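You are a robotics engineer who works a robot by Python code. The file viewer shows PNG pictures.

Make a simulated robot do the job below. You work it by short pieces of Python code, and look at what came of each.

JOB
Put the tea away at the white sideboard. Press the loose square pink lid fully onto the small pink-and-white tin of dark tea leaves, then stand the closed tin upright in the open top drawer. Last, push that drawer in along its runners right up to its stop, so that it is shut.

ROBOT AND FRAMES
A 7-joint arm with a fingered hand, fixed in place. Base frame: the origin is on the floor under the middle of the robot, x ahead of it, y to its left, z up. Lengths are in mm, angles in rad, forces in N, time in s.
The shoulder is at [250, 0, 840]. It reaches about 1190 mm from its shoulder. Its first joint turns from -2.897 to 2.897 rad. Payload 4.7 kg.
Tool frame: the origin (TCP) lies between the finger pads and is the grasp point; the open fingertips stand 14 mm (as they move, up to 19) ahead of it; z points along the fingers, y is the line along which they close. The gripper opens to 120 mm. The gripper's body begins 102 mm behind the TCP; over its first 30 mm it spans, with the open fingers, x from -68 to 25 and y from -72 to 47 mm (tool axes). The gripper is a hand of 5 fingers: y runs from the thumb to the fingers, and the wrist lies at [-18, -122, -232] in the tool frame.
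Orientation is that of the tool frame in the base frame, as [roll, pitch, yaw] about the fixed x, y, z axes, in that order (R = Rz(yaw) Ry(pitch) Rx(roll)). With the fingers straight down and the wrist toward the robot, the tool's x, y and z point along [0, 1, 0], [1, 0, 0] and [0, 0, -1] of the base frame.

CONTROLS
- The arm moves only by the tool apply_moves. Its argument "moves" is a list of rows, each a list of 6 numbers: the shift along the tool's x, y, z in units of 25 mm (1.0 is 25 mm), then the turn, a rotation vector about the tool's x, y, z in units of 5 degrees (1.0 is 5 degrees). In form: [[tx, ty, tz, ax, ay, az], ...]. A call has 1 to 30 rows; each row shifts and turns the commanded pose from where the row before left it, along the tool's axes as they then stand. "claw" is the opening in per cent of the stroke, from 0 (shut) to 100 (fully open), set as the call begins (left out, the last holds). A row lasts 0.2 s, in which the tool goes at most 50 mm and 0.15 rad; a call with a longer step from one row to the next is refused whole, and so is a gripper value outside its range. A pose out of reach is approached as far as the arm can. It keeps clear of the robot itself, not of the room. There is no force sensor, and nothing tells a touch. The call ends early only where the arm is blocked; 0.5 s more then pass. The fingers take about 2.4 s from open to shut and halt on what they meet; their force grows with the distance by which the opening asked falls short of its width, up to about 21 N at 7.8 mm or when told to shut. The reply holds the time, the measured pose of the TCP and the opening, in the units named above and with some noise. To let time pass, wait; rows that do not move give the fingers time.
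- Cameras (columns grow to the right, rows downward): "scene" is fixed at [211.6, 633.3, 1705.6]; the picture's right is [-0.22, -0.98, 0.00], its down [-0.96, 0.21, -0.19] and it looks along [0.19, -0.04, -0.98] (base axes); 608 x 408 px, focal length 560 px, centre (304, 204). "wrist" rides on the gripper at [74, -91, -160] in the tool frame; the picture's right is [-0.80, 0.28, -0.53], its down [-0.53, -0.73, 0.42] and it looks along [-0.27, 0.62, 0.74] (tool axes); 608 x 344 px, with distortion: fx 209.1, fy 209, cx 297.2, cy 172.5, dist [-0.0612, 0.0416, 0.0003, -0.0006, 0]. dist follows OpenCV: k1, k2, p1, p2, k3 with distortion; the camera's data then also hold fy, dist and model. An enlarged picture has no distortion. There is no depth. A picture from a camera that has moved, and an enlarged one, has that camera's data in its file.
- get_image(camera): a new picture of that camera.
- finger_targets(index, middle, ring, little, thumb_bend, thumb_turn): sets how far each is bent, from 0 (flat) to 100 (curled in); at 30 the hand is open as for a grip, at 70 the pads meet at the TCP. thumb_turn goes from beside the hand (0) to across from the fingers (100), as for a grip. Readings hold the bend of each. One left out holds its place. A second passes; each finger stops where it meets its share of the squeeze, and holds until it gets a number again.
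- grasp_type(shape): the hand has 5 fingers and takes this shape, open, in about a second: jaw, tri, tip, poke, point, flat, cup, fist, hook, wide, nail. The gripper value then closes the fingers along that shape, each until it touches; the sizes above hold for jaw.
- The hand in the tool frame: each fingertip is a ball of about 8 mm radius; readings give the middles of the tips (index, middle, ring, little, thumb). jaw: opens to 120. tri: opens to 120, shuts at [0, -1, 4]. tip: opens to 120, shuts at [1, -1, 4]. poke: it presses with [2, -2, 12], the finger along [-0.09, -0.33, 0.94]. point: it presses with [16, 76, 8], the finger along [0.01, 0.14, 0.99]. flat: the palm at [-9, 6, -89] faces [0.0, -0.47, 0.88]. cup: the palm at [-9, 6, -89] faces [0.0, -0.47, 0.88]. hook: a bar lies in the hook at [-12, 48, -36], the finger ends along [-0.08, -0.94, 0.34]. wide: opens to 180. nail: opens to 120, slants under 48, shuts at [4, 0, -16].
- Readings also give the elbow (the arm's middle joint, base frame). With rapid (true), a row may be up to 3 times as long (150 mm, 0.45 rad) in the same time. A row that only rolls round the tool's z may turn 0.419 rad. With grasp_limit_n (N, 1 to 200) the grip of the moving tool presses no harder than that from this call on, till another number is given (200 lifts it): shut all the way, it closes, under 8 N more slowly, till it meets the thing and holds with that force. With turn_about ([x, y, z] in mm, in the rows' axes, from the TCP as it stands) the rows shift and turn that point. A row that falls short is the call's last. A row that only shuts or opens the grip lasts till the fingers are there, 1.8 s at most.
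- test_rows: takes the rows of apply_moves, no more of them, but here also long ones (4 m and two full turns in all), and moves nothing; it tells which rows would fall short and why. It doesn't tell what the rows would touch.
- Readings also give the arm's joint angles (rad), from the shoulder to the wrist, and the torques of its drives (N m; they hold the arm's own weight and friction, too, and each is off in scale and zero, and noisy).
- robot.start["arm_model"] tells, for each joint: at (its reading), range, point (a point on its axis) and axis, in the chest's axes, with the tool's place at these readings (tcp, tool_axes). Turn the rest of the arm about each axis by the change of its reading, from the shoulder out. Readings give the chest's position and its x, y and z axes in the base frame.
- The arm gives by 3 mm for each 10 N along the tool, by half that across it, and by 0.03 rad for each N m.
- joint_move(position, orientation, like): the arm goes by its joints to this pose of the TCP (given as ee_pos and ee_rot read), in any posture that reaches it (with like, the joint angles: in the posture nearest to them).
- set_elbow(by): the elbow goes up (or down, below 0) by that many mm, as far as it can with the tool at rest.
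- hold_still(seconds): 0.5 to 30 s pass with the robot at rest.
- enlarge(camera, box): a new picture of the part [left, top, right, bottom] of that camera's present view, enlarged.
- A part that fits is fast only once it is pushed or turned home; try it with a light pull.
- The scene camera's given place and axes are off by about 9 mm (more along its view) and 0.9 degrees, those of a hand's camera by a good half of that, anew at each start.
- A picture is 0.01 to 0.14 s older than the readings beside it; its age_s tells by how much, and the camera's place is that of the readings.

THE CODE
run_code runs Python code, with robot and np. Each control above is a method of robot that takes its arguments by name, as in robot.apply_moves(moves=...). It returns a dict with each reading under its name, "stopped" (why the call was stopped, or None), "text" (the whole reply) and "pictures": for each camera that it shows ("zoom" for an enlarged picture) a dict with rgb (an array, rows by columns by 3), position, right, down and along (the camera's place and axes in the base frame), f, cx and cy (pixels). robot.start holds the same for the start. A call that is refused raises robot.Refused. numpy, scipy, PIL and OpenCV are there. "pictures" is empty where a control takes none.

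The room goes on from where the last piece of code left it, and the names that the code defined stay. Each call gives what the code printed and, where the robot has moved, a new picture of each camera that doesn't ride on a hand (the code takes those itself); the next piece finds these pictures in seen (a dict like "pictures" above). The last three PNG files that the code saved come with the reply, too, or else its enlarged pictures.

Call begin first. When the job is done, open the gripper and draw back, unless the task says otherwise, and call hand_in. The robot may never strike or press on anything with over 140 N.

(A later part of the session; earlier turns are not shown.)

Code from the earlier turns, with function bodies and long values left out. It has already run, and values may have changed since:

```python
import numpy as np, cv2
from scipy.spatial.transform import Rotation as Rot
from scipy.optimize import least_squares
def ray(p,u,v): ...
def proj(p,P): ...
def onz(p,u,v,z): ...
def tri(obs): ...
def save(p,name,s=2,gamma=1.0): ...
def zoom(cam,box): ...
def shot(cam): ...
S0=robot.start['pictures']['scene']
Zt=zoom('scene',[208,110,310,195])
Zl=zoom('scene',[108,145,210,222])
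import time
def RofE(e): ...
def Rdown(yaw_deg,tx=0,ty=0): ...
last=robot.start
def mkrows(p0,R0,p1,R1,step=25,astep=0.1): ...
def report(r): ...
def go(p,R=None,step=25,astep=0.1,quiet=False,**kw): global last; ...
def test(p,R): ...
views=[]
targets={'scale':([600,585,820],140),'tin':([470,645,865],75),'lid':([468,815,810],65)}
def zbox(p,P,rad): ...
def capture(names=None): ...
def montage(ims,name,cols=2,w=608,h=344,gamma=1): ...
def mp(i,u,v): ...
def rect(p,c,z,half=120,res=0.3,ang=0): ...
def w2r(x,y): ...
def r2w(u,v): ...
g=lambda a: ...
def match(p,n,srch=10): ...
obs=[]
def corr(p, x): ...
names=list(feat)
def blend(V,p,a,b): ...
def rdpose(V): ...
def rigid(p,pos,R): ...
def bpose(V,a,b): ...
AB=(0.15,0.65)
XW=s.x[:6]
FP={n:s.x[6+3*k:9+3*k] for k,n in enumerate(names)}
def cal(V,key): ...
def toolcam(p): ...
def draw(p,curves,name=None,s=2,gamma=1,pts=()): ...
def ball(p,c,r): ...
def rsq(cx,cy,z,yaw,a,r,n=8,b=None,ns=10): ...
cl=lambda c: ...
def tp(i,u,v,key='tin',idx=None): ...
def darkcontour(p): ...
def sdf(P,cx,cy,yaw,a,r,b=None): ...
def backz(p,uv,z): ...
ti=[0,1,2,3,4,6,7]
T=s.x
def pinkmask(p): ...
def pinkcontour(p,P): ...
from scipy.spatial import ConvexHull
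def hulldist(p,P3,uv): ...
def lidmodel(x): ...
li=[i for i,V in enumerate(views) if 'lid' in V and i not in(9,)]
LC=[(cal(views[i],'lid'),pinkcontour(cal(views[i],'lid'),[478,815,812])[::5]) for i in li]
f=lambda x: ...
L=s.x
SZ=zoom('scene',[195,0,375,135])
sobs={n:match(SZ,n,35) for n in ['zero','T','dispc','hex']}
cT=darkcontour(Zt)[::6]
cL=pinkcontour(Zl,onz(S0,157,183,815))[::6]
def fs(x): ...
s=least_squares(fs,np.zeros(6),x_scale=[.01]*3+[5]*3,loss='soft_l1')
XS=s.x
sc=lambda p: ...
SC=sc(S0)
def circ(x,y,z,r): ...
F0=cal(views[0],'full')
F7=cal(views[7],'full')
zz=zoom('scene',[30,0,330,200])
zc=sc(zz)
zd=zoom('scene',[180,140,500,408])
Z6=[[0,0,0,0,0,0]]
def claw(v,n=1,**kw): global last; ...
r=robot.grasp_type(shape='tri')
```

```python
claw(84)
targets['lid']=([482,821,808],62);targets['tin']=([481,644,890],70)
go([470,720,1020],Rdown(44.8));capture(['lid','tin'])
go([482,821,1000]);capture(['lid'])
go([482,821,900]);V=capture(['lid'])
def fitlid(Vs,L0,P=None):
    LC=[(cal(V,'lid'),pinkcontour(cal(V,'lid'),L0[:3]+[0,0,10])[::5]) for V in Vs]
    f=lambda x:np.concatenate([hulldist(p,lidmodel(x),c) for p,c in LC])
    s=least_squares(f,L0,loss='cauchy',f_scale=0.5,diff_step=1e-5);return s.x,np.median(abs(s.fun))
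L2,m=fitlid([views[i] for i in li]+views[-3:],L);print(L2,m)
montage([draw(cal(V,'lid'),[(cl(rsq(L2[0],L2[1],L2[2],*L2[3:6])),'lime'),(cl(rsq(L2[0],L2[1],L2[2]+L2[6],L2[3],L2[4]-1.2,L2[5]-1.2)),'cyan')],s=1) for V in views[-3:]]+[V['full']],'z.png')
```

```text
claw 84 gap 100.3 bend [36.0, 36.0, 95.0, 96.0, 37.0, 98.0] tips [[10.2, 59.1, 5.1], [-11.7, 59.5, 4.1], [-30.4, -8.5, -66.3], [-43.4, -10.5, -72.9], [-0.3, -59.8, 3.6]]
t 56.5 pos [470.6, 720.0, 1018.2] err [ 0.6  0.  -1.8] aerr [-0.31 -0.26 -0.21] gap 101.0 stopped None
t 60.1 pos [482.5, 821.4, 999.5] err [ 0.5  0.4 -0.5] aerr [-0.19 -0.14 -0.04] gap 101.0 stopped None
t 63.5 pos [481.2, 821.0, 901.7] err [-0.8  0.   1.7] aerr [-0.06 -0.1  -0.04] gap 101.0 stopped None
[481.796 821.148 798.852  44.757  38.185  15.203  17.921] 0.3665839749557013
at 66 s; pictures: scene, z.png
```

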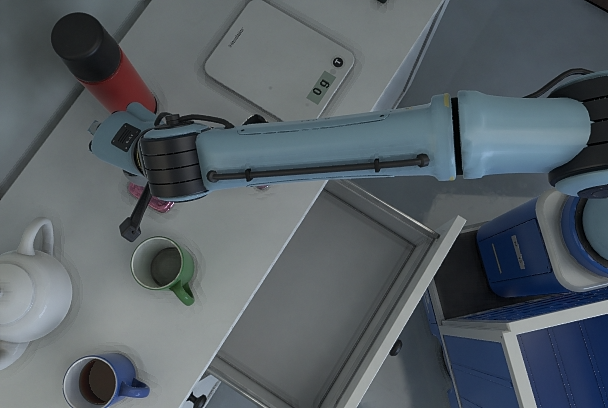

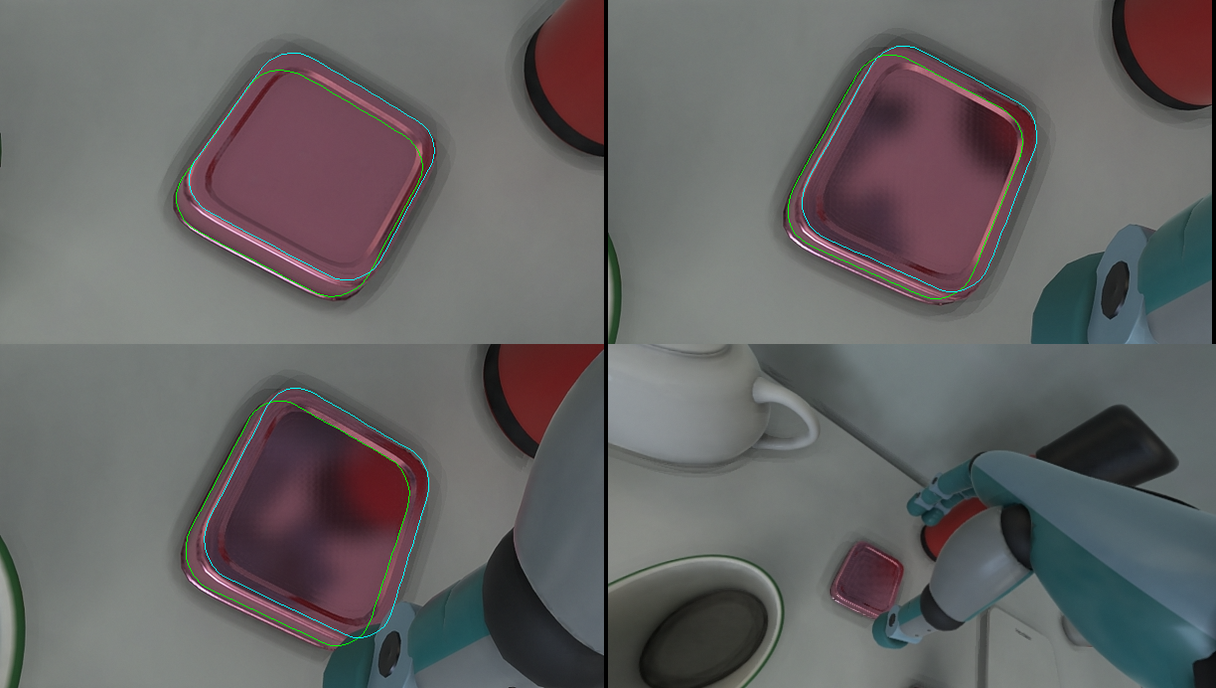

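```python
def pert(V,key,xw,d):
    pos,R=bpose(V,*AB)
    return corr(rigid(V[key],pos+d[:3],Rot.from_rotvec(d[3:]).as_matrix()@R),xw)
li2=li+[10,11,12];ti2=ti+[10]
LCc={i:pinkcontour(cal(views[i],'lid'),[482,821,810])[::14] for i in li2}
TCc={i:darkcontour(views[i]['tin'])[::14] for i in ti2}
NV=len(views)
def unpack(x): return x[:6],x[6:21].reshape(5,3),x[21:27],x[27:34],x[34:].reshape(-1,6)
def fb(x):
    xw,fp,t,l,D=unpack(x);r=[]
    for i,n,uv in obs:
        o,d=ray(pert(views[i],'scale',xw,D[i]),*uv);r.append(np.cross(fp[names.index(n)]-o,d)/0.15)
    for i,c in TCc.items(): r.append(sdf(backz(pert(views[i],'tin',xw,D[i]),c,t[2]),t[0],t[1],t[3],t[4],t[5])/0.4)
    lm=lidmodel(l)
    for i,c in LCc.items(): r.append(hulldist(pert(views[i],'lid',xw,D[i]),lm,c)/0.5)
    r=np.concatenate(r);r=np.sign(r)*np.sqrt(np.log1p(r**2))
    return np.r_[r,(D[:,:3]/0.4).ravel(),(D[:,3:]/0.0012).ravel(),xw[:3]/0.008,xw[3:]/5]
x0b=np.r_[XW,np.concatenate([FP[n] for n in names]),T[:6],L2,np.zeros(6*NV)]
t0=time.time()
s=least_squares(fb,x0b,x_scale=np.r_[[.003]*3,[1]*31,([1]*3+[.002]*3)*NV],max_nfev=15,jac='2-point');print(time.time()-t0)
xw,fp,t,l,D=unpack(s.x);print(np.degrees(xw[:3]),xw[3:]);print(fp);print(t);print(l);print(np.c_[D[:,:3],np.degrees(D[:,3:])].round(2))
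print('sd',np.sqrt(np.diag(np.linalg.inv(s.jac.T@s.jac)))[:34].round(3))
```

```text
43.30511832237244
[0.402 0.105 0.006] [-5.519  3.162  1.729]
[[603.525 601.187 817.476]
 [623.101 476.58  819.626]
 [708.935 639.177 818.22 ]
 [579.47  523.221 817.847]
 [557.407 530.75  817.884]]
[481.079 643.025 912.334  33.999  35.419  14.275]
[480.567 820.233 799.416  44.947  38.211  15.219  17.685]
[[ 0.1  -0.49  0.3  -0.01  0.   -0.02]
 [ 0.07 -0.13  0.04  0.03 -0.02 -0.01]
 [ 0.23 -0.09  0.43 -0.01  0.02 -0.02]
 [-0.29  0.28  0.21  0.03 -0.02  0.03]
 [-0.26 -0.3  -0.11  0.03  0.03  0.08]
 [-0.4   0.43 -0.26 -0.02  0.04  0.09]
 [-0.27 -0.2  -0.03  0.   -0.03  0.03]
 [-0.03  0.06  0.04 -0.05  0.05 -0.01]
 [-0.12  0.2   0.18  0.04 -0.01 -0.05]
 [ 0.36 -0.15 -0.07 -0.01 -0.03 -0.02]
 [-0.06  0.37 -0.69 -0.   -0.02 -0.05]
 [ 0.24  0.19 -0.06  0.02 -0.02  0.01]
 [ 0.42 -0.18  0.03 -0.01 -0.02  0.  ]]
sd [0.001 0.001 0.001 0.505 0.485 0.542 0.372 0.366 0.57  0.396 0.379 0.586 0.416 0.399 0.64  0.382 0.364 0.553 0.385 0.364 0.549 0.385 0.366 0.536
 0.146 0.052 0.208 0.424 0.425 0.626 0.14  0.079 0.231 0.237]
at 66 s; pictures: none, as the robot has not moved
```

```python
XW=xw.copy();T=t.copy();L=l.copy();FP={n:fp[k] for k,n in enumerate(names)}
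targets['lid']=([L[0],L[1],808],62)
go([L[0],L[1],845],Rdown(L[3]),step=15);go([L[0],L[1],816],step=6)
V=capture(['lid']);p=cal(V,'lid');print(V['r']['fingertips'],V['r']['joint torques'])
pos,R=bpose(V,*AB)
draw(p,[(cl(rsq(L[0],L[1],L[2],*L[3:6])),'lime'),(cl(rsq(L[0],L[1],L[2]+L[6],L[3],L[4]-1.2,L[5]-1.2)),'cyan')]+[(ball(p,pos+R@np.array(c),8.5),'yellow') for c in V['r']['fingertips']],'z.png')
save(V['full'],'w.png')
```

```text
t 66.8 pos [482.3, 820.1, 844.4] err [ 1.7 -0.1 -0.6] aerr [-0.14 -0.19 -0.3 ] gap 101.0 stopped None
t 68.1 pos [481.9, 820.8, 815.3] err [ 1.3  0.6 -0.7] aerr [-0.06 -0.1  -0.3 ] gap 101.0 stopped None
[[10.2, 59.1, 5.1], [-11.7, 59.5, 4.1], [-30.4, -8.5, -66.3], [-43.4, -10.5, -72.9], [-0.3, -59.8, 3.6]] [-0.33, -39.47, -26.59, -15.26, -0.63, -0.88, 0.09]
at 70 s; pictures: scene, z.png, w.png
```

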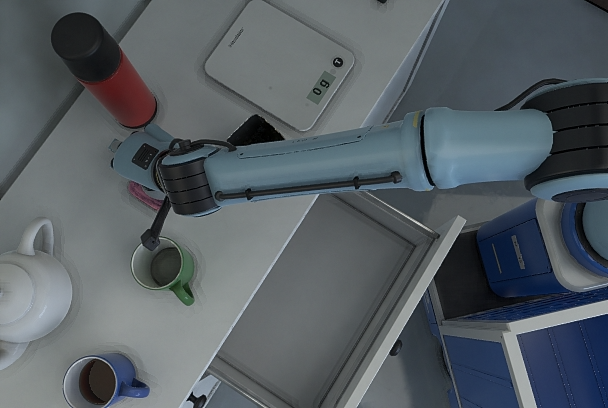

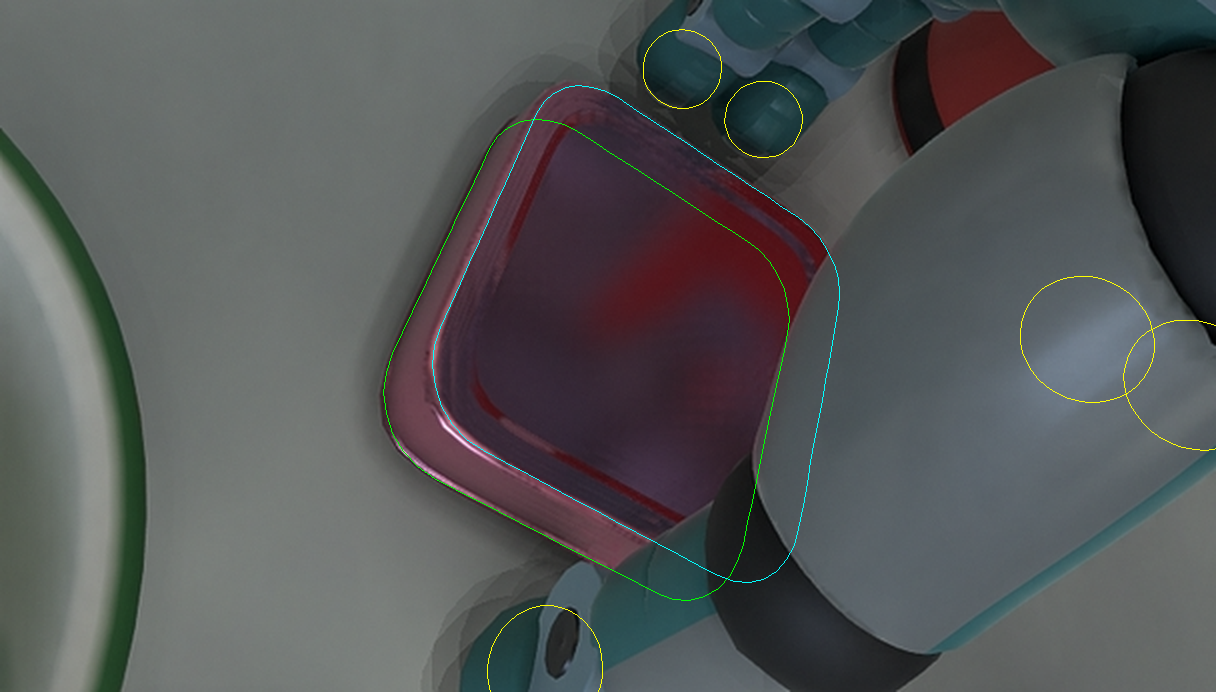

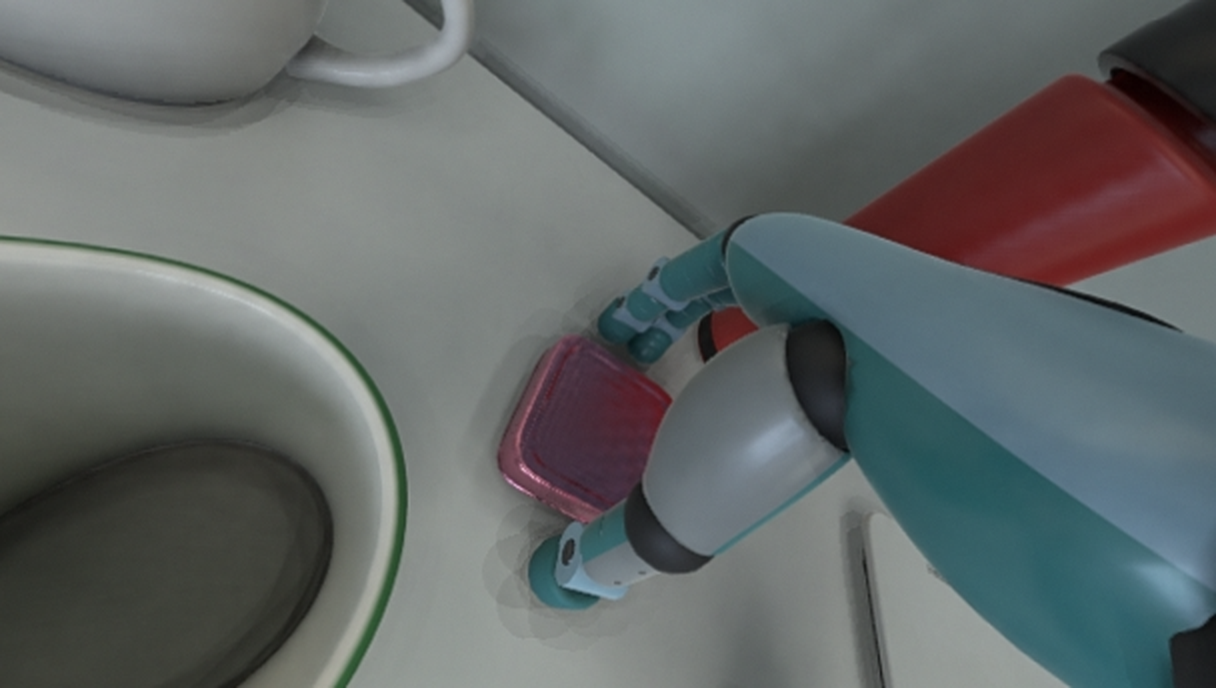

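```python
go([L[0],L[1],815],step=6)
claw(68);claw(0,n=6,grasp_limit_n=10)
Vg=capture(['lid']);print(Vg['r']['fingertips'],Vg['r']['finger_gap'])
go([L[0],L[1],840],step=5)
targets['lid']=([L[0],L[1],833],62)
Vh=capture(['lid']);print(Vh['r']['fingertips'],Vh['r']['finger_gap'])
ims=[]
for V,dz in((Vg,0),(Vh,25)):
    p=cal(V,'lid');pos,R=bpose(V,*AB)
    ims.append(draw(p,[(cl(rsq(L[0],L[1],L[2]+dz,*L[3:6])),'lime'),(cl(rsq(L[0],L[1],L[2]+L[6]+dz,L[3],L[4]-1.2,L[5]-1.2)),'cyan')],gamma=0.7))
montage(ims,'z.png',1,1216,692)
```

```text
t 70.7 pos [479.9, 819.5, 814.9] err [-0.7 -0.7 -0.1] aerr [-0.14 -0.19 -0.3 ] gap 101.0 stopped None
claw 68 gap 80.1 bend [43.0, 43.0, 95.0, 96.0, 43.0, 99.0] tips [[10.2, 50.2, 3.8], [-10.8, 49.4, 4.1], [-30.4, -8.5, -66.3], [-42.7, -10.5, -73.4], [0.2, -48.3, 4.4]]
claw 0 gap 75.1 bend [44.0, 44.0, 100.0, 100.0, 46.0, 99.0] tips [[10.0, 46.8, 5.8], [-11.5, 46.8, 4.5], [-28.7, -6.7, -76.2], [-43.3, -8.0, -82.6], [0.4, -47.3, 2.7]]
[[11.3, 46.9, 5.2], [-10.3, 47.0, 3.7], [-30.3, -5.3, -78.4], [-43.5, -7.0, -84.3], [0.4, -47.3, 2.7]] 75.0
t 76.8 pos [482.4, 820.0, 840.4] err [ 1.8 -0.2  0.4] aerr [-0.06 -0.1  -0.3 ] gap 75.0 stopped None
[[11.3, 46.9, 5.2], [-10.3, 47.0, 3.7], [-30.3, -5.3, -78.4], [-43.5, -7.0, -84.3], [0.4, -47.3, 2.7]] 75.0
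at 79 s; pictures: scene, z.png
```

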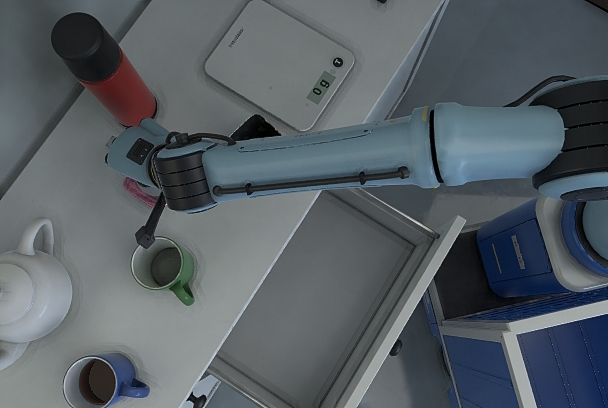

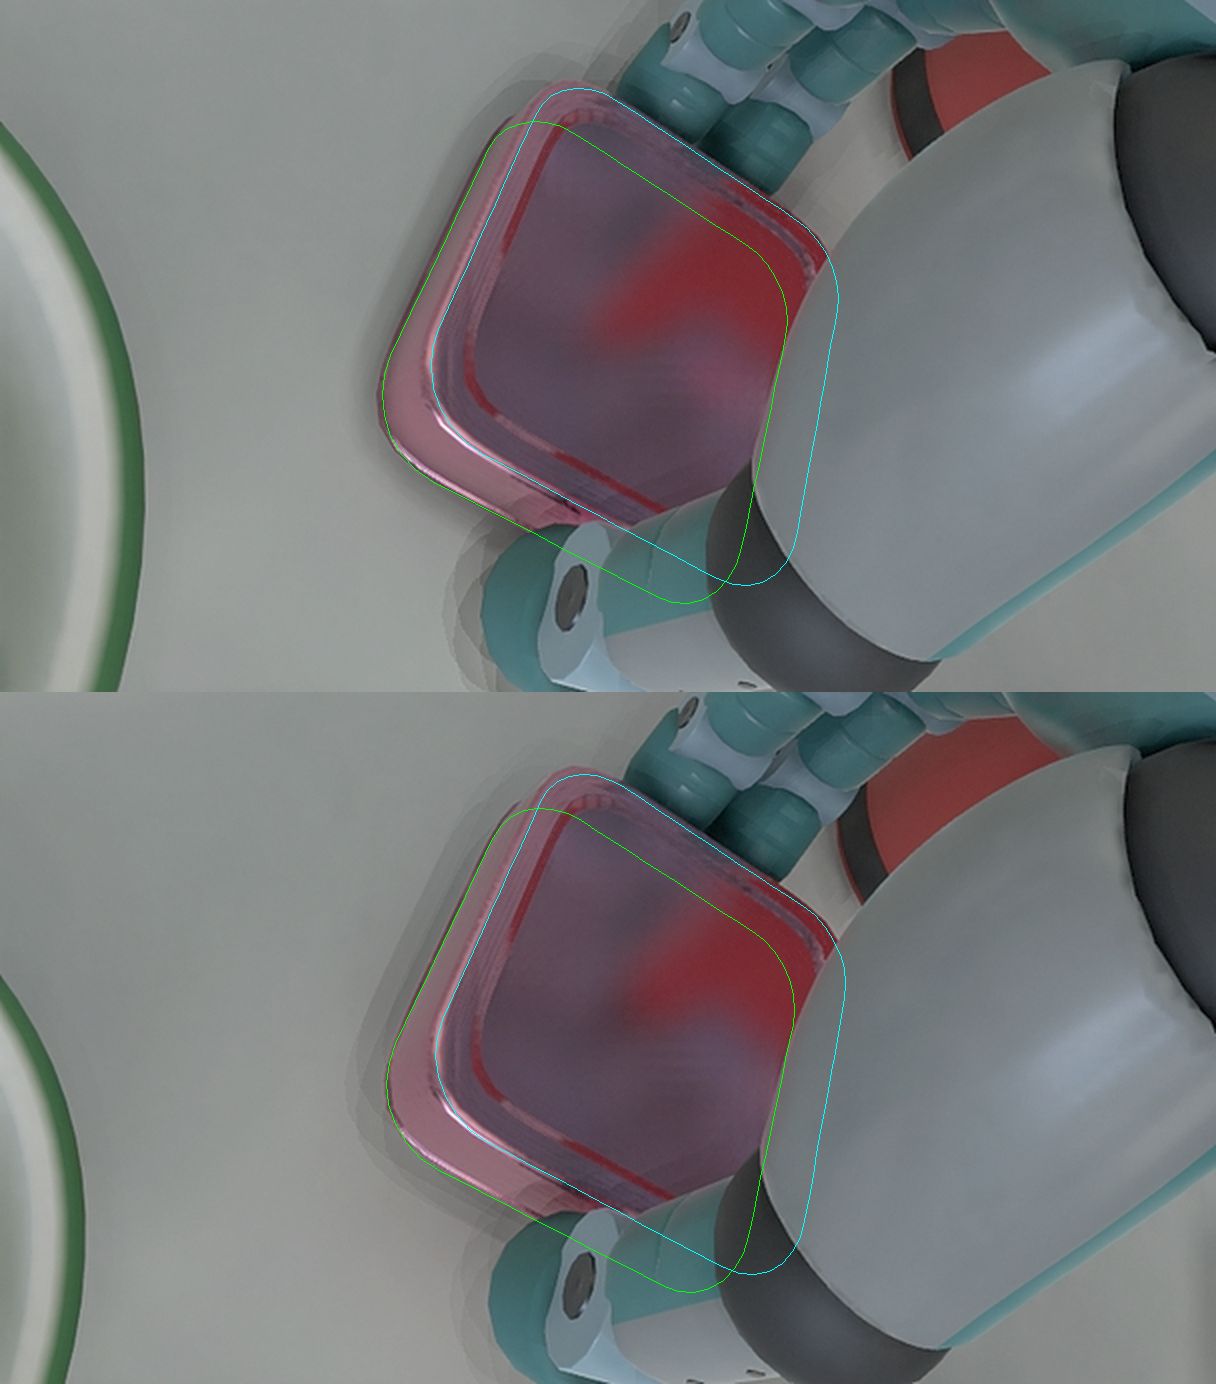

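```python
go([L[0],L[1],965],step=15)
go([T[0],T[1],965],Rdown(T[3]),step=15)
targets['lid']=([T[0],T[1],955],75);targets['tin']=([T[0],T[1],915],75)
Va=capture(['lid','tin'])
LM=lidmodel([0,0,0,0,L[4],L[5],L[6]])  # lid frame, z up from bottom edge
def lid_in_tool(x,M=None):
    M=LM if M is None else M
    return (M*[1,1,-1])@Rot.from_rotvec(np.radians(x[3:6])).as_matrix().T+x[:3]
def pinkmask2(p):
    a=cv2.GaussianBlur(p['rgb'].astype(np.float32),(0,0),0.7)
    m=((a[...,0]-a[...,1])>0.10*a[...,0]+2)
    return cv2.morphologyEx(m.astype(np.uint8),cv2.MORPH_OPEN,np.ones((3,3),np.uint8))
def fithand(V,key='lid',x0=np.array([0,0,15.6,0,0,0]),sig=np.array([3,3,1.5,2,2,3])):
    p=toolcam(V[key]);m=pinkmask2(p)
    mm=np.zeros_like(m);q=proj(p,lid_in_tool(x0));cv2.fillConvexPoly(mm,cv2.convexHull(q.astype(np.int32)),1);mm=cv2.dilate(mm,np.ones((15,15),np.uint8))
    cs,_=cv2.findContours(m*mm,cv2.RETR_EXTERNAL,cv2.CHAIN_APPROX_NONE);c=max(cs,key=cv2.contourArea)[:,0,:].astype(float)[::3]
    c=c[abs(hulldist(p,lid_in_tool(x0),c))<2]
    def f(x):
        r=hulldist(p,lid_in_tool(x),c)/0.4;return np.r_[np.sign(r)*np.sqrt(np.log1p(r**2)),(x-x0)/sig]
    s=least_squares(f,x0+1e-3,diff_step=None);return s.x,p,c
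ims=[]
for V in (views[-4],Vg,Vh,Va):
    x0=np.array([0,0,16.6 if V is views[-4] else 15.6,0,0,0])
    x,p,c=fithand(V,x0=x0);x2,_,_=fithand(V,x0=x0,sig=np.array([3,3,.01,.01,.01,3]));print(x.round(2),x2.round(2))
    ims.append(draw(p,[(cl(lid_in_tool(x,rsq(0,0,0,0,L[4],L[5]))),'lime'),(cl(lid_in_tool(x,rsq(0,0,L[6],0,L[4]-1.2,L[5]-1.2))),'cyan')],gamma=0.7,s=1))
montage(ims,'z.png')
p=cal(Va,'tin');draw(p,[(cl(rsq(*T[:6])),'lime')],'z2.png',gamma=0.7)
```

```text
t 81.0 pos [481.9, 819.3, 962.5] err [ 1.3 -0.9 -2.5] aerr [-0.06 -0.1  -0.3 ] gap 75.1 stopped None
t 83.9 pos [481.3, 643.2, 965.1] err [0.2 0.2 0.1] aerr [-0.26  0.07 -0.18] gap 75.6 stopped None
[ 0.77 -0.8  15.74 -0.14 -0.65 -0.31] [ 0.71 -0.46 16.6  -0.   -0.   -0.42]
[ 1.26 -0.36 14.24  0.28 -1.04 -0.31] [ 1.17  0.31 15.6  -0.   -0.   -0.62]
[ 1.21 -0.28 14.58  0.08 -0.94 -0.25] [ 1.16  0.21 15.6  -0.   -0.   -0.48]
[ 1.42 -0.97 14.64 -0.5  -1.26  0.29] [ 1.47 -0.68 15.6  -0.   -0.    0.1 ]
at 86 s; pictures: scene, z.png, z2.png
```

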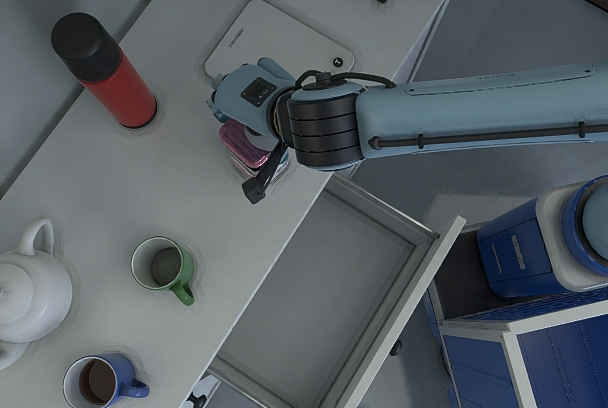

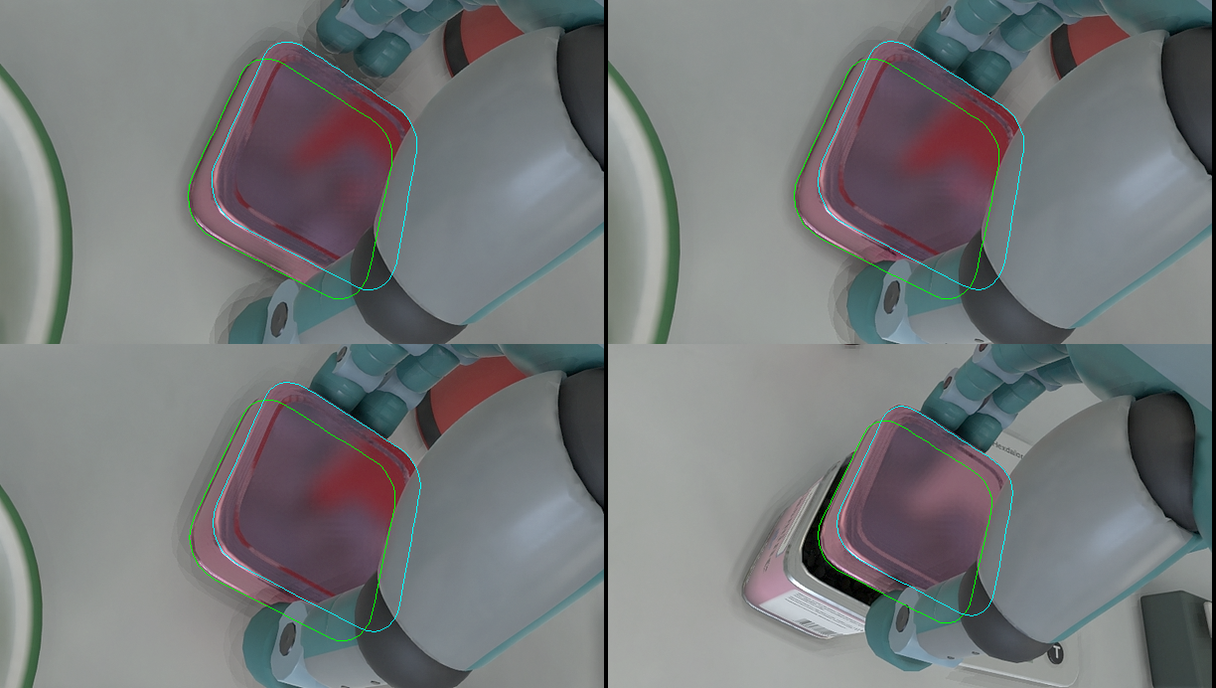

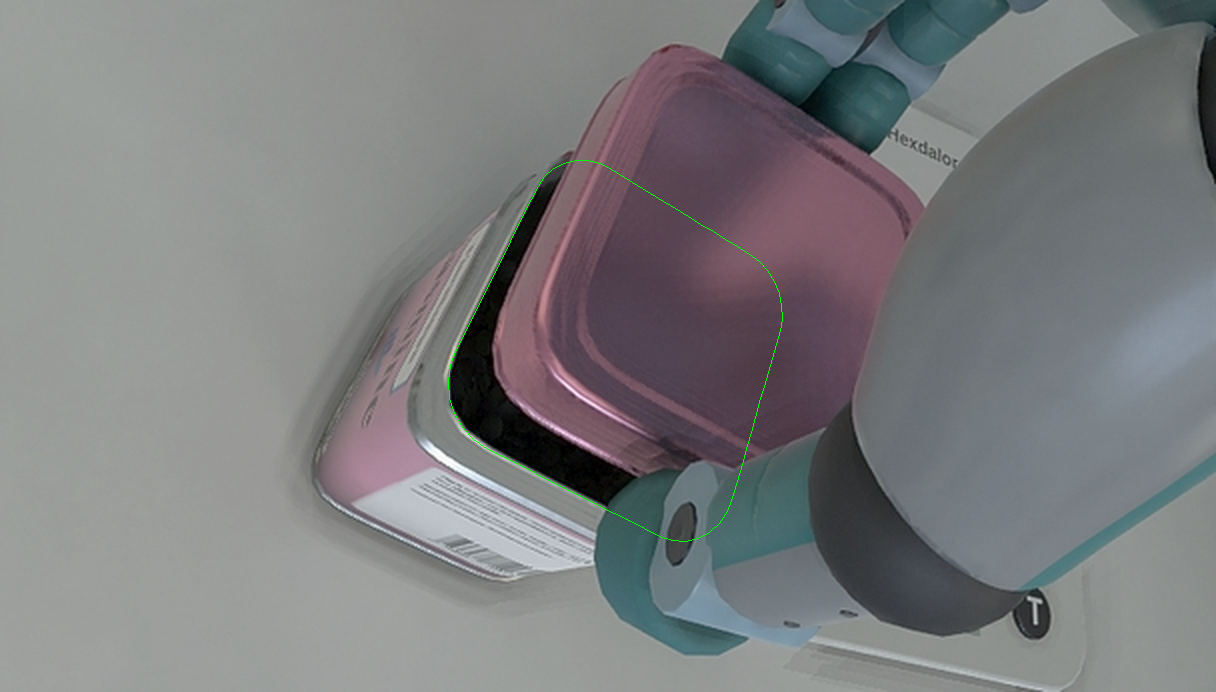

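```python
# rescale scene calibration to the refined model
def fs(x):
    r=[]
    for n,v in sobs.items():
        o,d=ray(corr(SZ,x),*v[1]);r+=list(np.cross(FP[n]-o,d)*5)
    return np.r_[r,sdf(backz(corr(Zt,x),cT,T[2]),*T[[0,1,3,4,5]]),hulldist(corr(Zl,x),lidmodel(L),cL),x[:3]/0.015,x[3:]/10]
s=least_squares(fs,XS,x_scale=[.01]*3+[5]*3,loss='soft_l1');XS=s.x;print(np.degrees(XS[:3]),XS[3:],np.median(abs(s.fun)));SC=sc(S0)
RT=Rdown(T[3]);off=RT@np.array([-0.9,0.4,0])
PX,PY=T[0]+off[0],T[1]+off[1]
go([PX,PY,932],RT,step=6)
targets['lid']=([T[0],T[1],915],62)
Vb=capture(['lid']);x,p,c=fithand(Vb);print(x.round(2))
pos,R=bpose(Vb,*AB)
def lidw(pos,R,x): return [(cl(lid_in_tool(x,rsq(0,0,0,0,L[4],L[5]))@R.T+pos),'lime'),(cl(lid_in_tool(x,rsq(0,0,L[6],0,L[4]-1.2,L[5]-1.2))@R.T+pos),'cyan')]
tinc=[(cl(rsq(T[0],T[1],T[2],T[3],T[4]+1,T[5]+1)),'yellow'),(cl(rsq(T[0],T[1],T[2]-17,T[3],T[4]+2.5,T[5]+2.5)),'red')]
draw(cal(Vb,'lid'),lidw(pos,R,x)+tinc,'z.png',gamma=0.7)
zs=sc(zoom('scene',[205,110,307,195]));draw(zs,lidw(pos,R,x)+tinc,'z2.png',gamma=0.7)
draw(cal(views[5],'tin'),tinc+[(cl(rsq(T[0],T[1],799.4,T[3],T[4]+2.5,T[5]+2.5)),'red')],'z3.png')
```

```text
[ 0.352 -0.176  0.127] [  7.774  -7.76  -18.505] 0.18208957987923302
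t 87.6 pos [483.3, 643.5, 932.0] err [1.4 1.  0. ] aerr [ 0.15 -0.01 -0.07] gap 75.4 stopped None
[ 1.21 -0.18 15.18 -0.34 -0.2  -0.1 ]
at 90 s; pictures: scene, z.png, z2.png, z3.png
```

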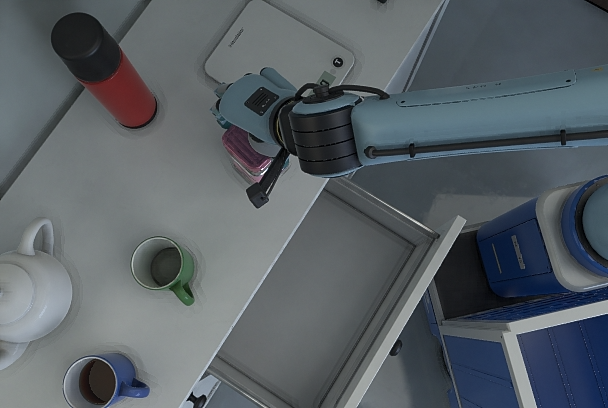

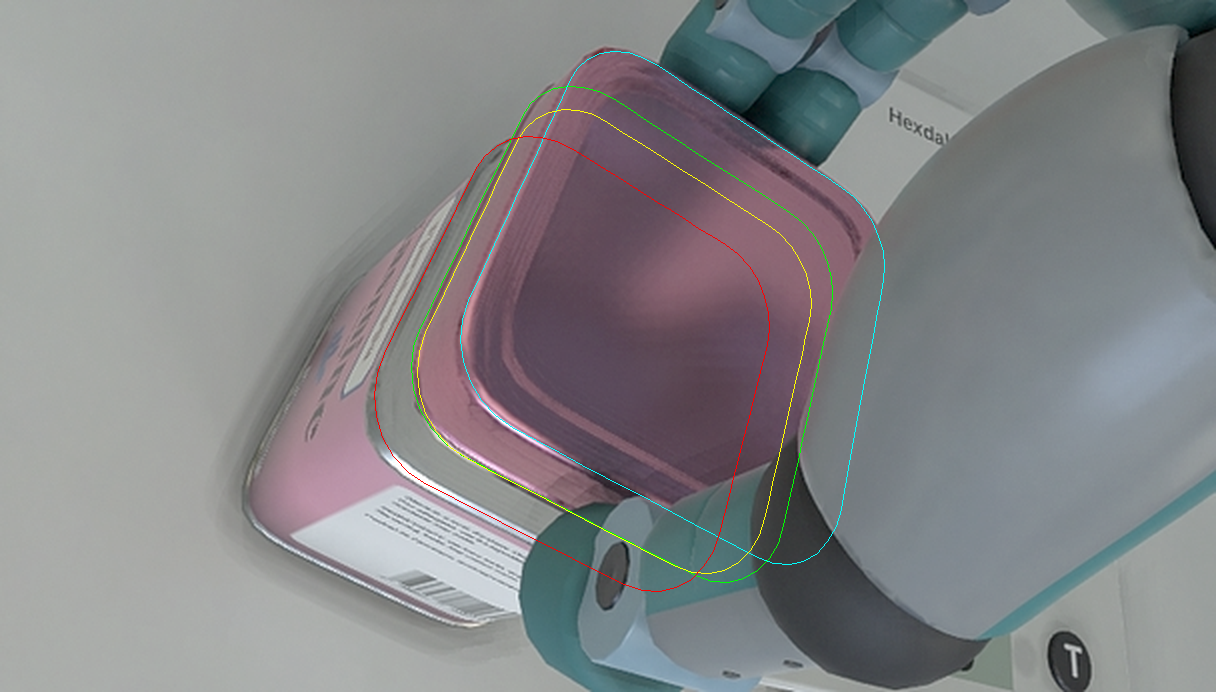

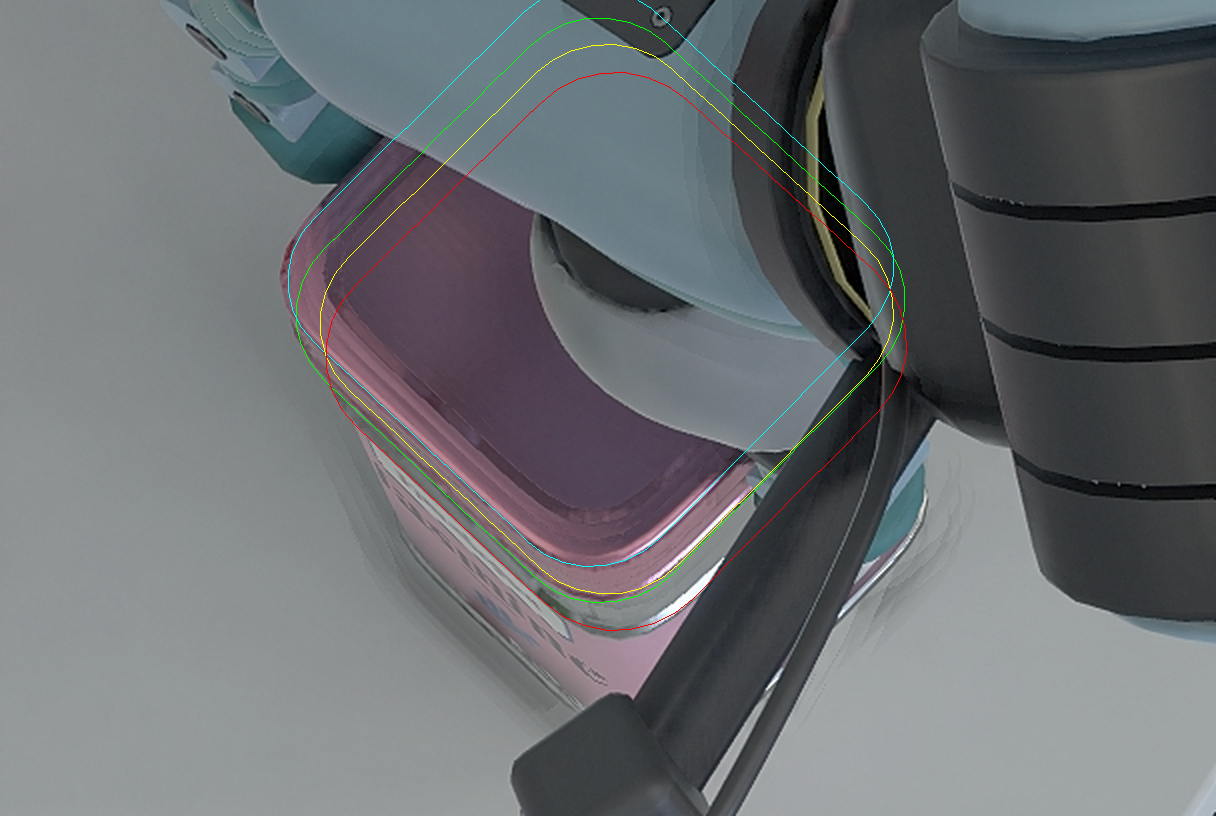

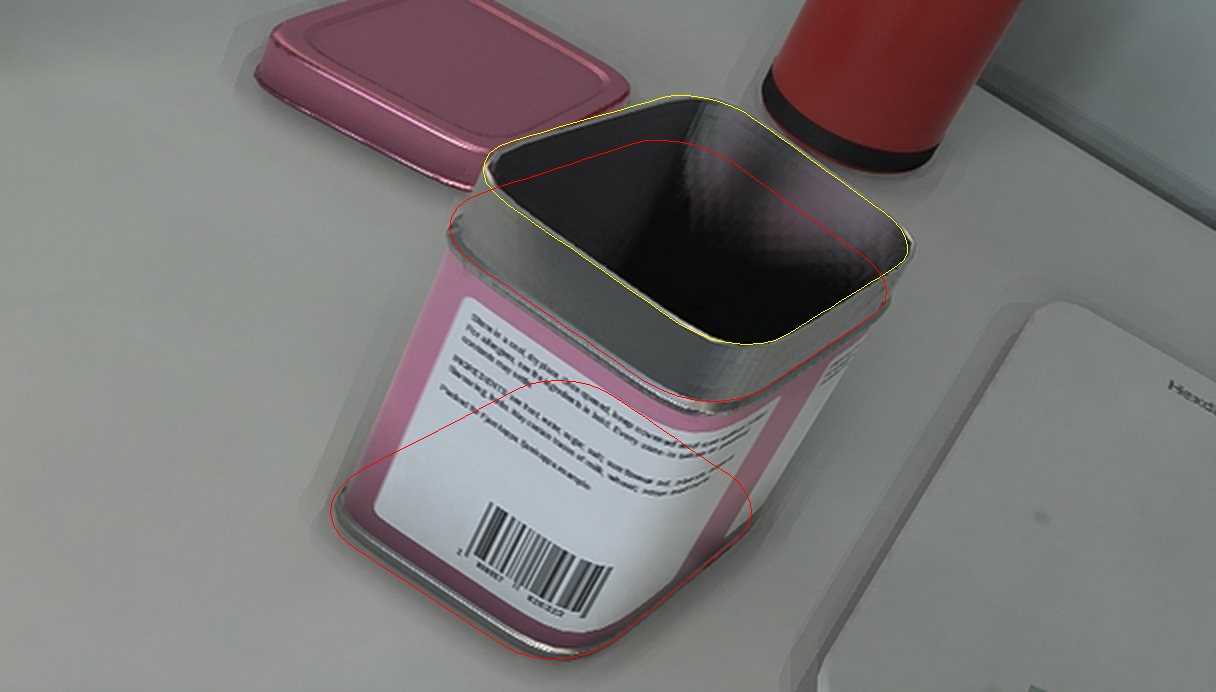

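```python
AM=robot.start['arm_model'];CH=np.array(robot.start['chest position'])
def fk(q):
    pts=np.array(AM['point'],float);ax=np.array(AM['axis'],float);tcp=np.array(AM['tcp'],float);Rt=np.array(AM['tool_axes']).T
    for i in range(7):
        R=Rot.from_rotvec(ax[i]/np.linalg.norm(ax[i])*(q[i]-AM['at'][i])).as_matrix();o=pts[i].copy()
        pts[i+1:]=(pts[i+1:]-o)@R.T+o;ax[i+1:]=ax[i+1:]@R.T;tcp=R@(tcp-o)+o;Rt=R@Rt
    return pts+CH,ax,tcp+CH,Rt
def jac(q):
    pts,ax,tcp,_=fk(q);return np.cross(ax,tcp-pts)/1000
def tq(n=3):
    rs=[robot.hold_still(seconds=0.5) for _ in range(n)];return np.mean([r['joint torques'] for r in rs],0),rs[-1]
def force(t,t0,r): return np.linalg.lstsq(jac(r['joint angles']),-(t-t0),rcond=None)[0]
off=RT@np.array([-0.8,-0.3,0]);PX,PY=T[0]+off[0],T[1]+off[1]
go([PX,PY,930],RT,step=2);t0,r=tq();print(t0)
ims=[]
for z in (927,924,921):
    go([PX,PY,z],RT,step=1.5);t1,r=tq();V=capture(['lid']);x,p,c=fithand(V)
    print(z,(t1-t0).round(2),'F',force(t1,t0,r).round(1),'lid',x.round(2))
    pos,R=bpose(V,*AB);ims.append(draw(cal(V,'lid'),lidw(pos,R,x)[:1]+tinc[1:],gamma=0.7,s=1))
montage(ims,'z.png');save(V['lid'],'z2.png',2,0.7)
```

```text
t 90.3 pos [481.9, 640.9, 930.5] err [ 0.6 -1.3  0.5] aerr [ 0.15 -0.01 -0.07] gap 75.6 stopped None
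[ -0.3   -27.043 -21.867 -15.393  -0.793  -0.723   0.06 ]
t 92.5 pos [483.3, 643.5, 927.4] err [2.  1.3 0.4] aerr [ 0.15 -0.01 -0.07] gap 75.1 stopped None
927 [ 0.    0.1   0.07 -0.   -0.03 -0.01  0.02] F [-0.1 -0.2  0.1] lid [ 1.07 -0.26 14.89  0.13 -0.46 -0.22]
t 96.8 pos [483.0, 641.6, 924.0] err [ 1.7 -0.6  0. ] aerr [ 0.11  0.04 -0.07] gap 75.2 stopped None
924 [ 0.05 -0.03 -0.11  0.15 -0.    0.03  0.  ] F [ 0.   0.3 -0.1] lid [ 1.05 -0.23 14.96  0.08 -0.55 -0.19]
t 101.0 pos [482.1, 641.9, 922.0] err [ 0.8 -0.3  1. ] aerr [ 0.11  0.04 -0.07] gap 75.9 stopped None
921 [-0.   -0.08 -0.04  0.13 -0.01  0.    0.01] F [ 0.1  0.3 -0.1] lid [ 1.12 -0.16 15.29 -0.19 -0.53 -0.15]
at 105 s; pictures: scene, z.png, z2.png
```

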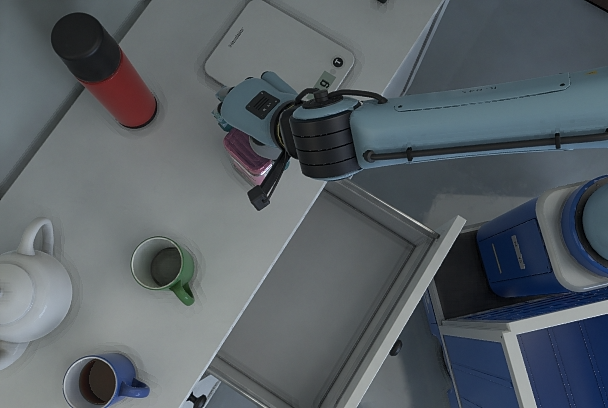

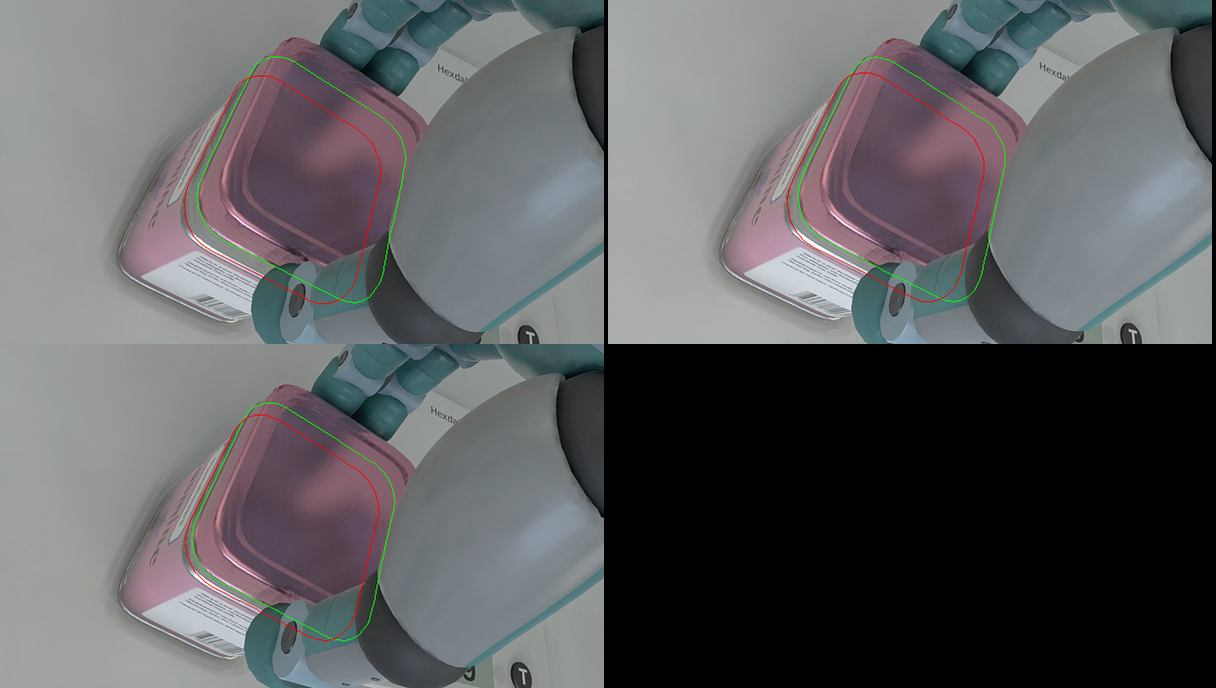

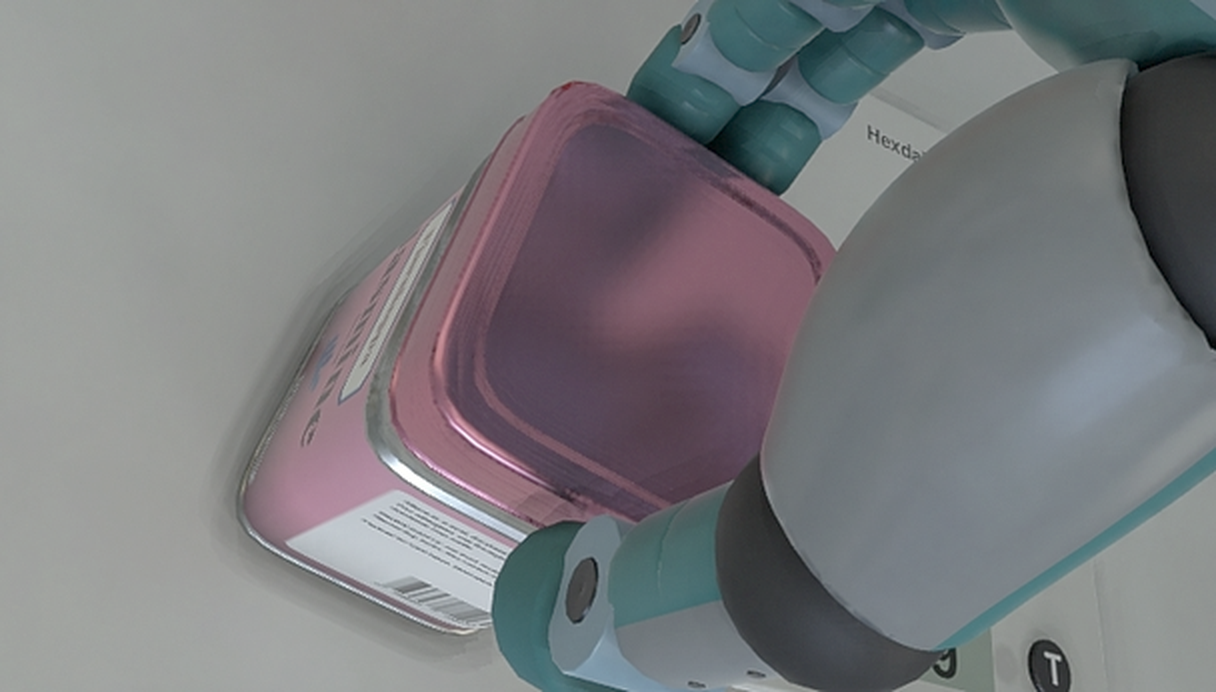

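```python
ims=[]
for z in (918,916,914,912,910,908):
    go([PX,PY,z],RT,step=1);t1,r=tq();V=capture(['lid']);x,p,c=fithand(V);F=force(t1,t0,r)
    print(z,(t1-t0).round(2),'F',F.round(1),'lid',x.round(2),r['fingertips'][:2],r['fingertips'][4])
    pos,R=bpose(V,*AB);ims.append(V['lid'])
    if abs(F[2])>6 or x[2]<13.5: break
montage(ims,'z.png',gamma=0.7);save(V['lid'],'z2.png',2,0.7)
```

```text
t 105.6 pos [481.2, 641.5, 918.8] err [-0.1 -0.7  0.8] aerr [ 0.15 -0.01 -0.07] gap 76.4 stopped None
918 [-0.09 -0.05 -0.08  0.11  0.01  0.05 -0.02] F [ 0.2  0.3 -0.1] lid [ 1.1   0.19 15.69 -0.26 -0.5  -0.01] [[9.6, 46.9, 4.6], [-11.1, 47.3, 5.2]] [0.2, -48.5, 3.7]
t 109.8 pos [482.8, 641.6, 917.0] err [ 1.5 -0.6  1. ] aerr [ 0.15 -0.01 -0.07] gap 76.4 stopped None
916 [-0.05 -0.29 -0.1   0.19  0.01  0.06 -0.  ] F [ 0.4  0.7 -0.3] lid [ 1.08  0.17 15.71 -0.16 -0.74 -0.09] [[9.6, 46.9, 4.6], [-11.1, 47.3, 5.2]] [0.2, -48.5, 3.7]
t 114.1 pos [482.4, 642.6, 913.4] err [ 1.1  0.4 -0.6] aerr [ 0.15 -0.01 -0.07] gap 76.4 stopped None
914 [ 0.02 -0.14 -0.12  0.21  0.    0.05  0.  ] F [ 0.2  0.6 -0.2] lid [ 1.25  0.06 15.45  0.16 -0.75 -0.01] [[9.6, 46.9, 4.6], [-11.1, 47.3, 5.2]] [0.2, -48.5, 3.7]
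t 118.3 pos [481.9, 642.3, 912.3] err [0.6 0.1 0.3] aerr [ 0.15 -0.01 -0.07] gap 76.4 stopped None
912 [ 0.04  0.16  0.06  0.42  0.04  0.09 -0.02] F [0.1 0.5 0.2] lid [ 1.26 -0.05 15.3   0.25 -1.26  0.22] [[9.6, 46.9, 4.6], [-11.1, 47.3, 5.2]] [0.2, -48.5, 3.7]
t 122.4 pos [481.7, 643.1, 912.1] err [0.4 0.9 2.1] aerr [ 0.15 -0.01 -0.07] gap 76.2 stopped None
910 [-0.27  2.64  2.23  2.08  0.28  0.09 -0.01] F [ 0.4 -0.1  3.8] lid [ 1.14 -0.14 15.05 -0.17 -1.44  0.44] [[9.6, 46.9, 4.6], [-10.7, 47.2, 3.1]] [-0.2, -48.1, 4.1]
t 126.4 pos [481.8, 643.0, 911.9] err [0.5 0.8 3.9] aerr [ 0.24  0.05 -0.07] gap 76.2 stopped None
908 [-0.25  3.66  3.43  3.48  0.41  0.49 -0.09] F [0.8 1.2 5.4] lid [ 1.23 -0.07 14.96 -0.16 -1.4   0.38] [[9.6, 46.9, 4.6], [-10.7, 47.2, 3.1]] [0.0, -47.3, 4.2]
at 130 s; pictures: scene, z.png, z2.png
```

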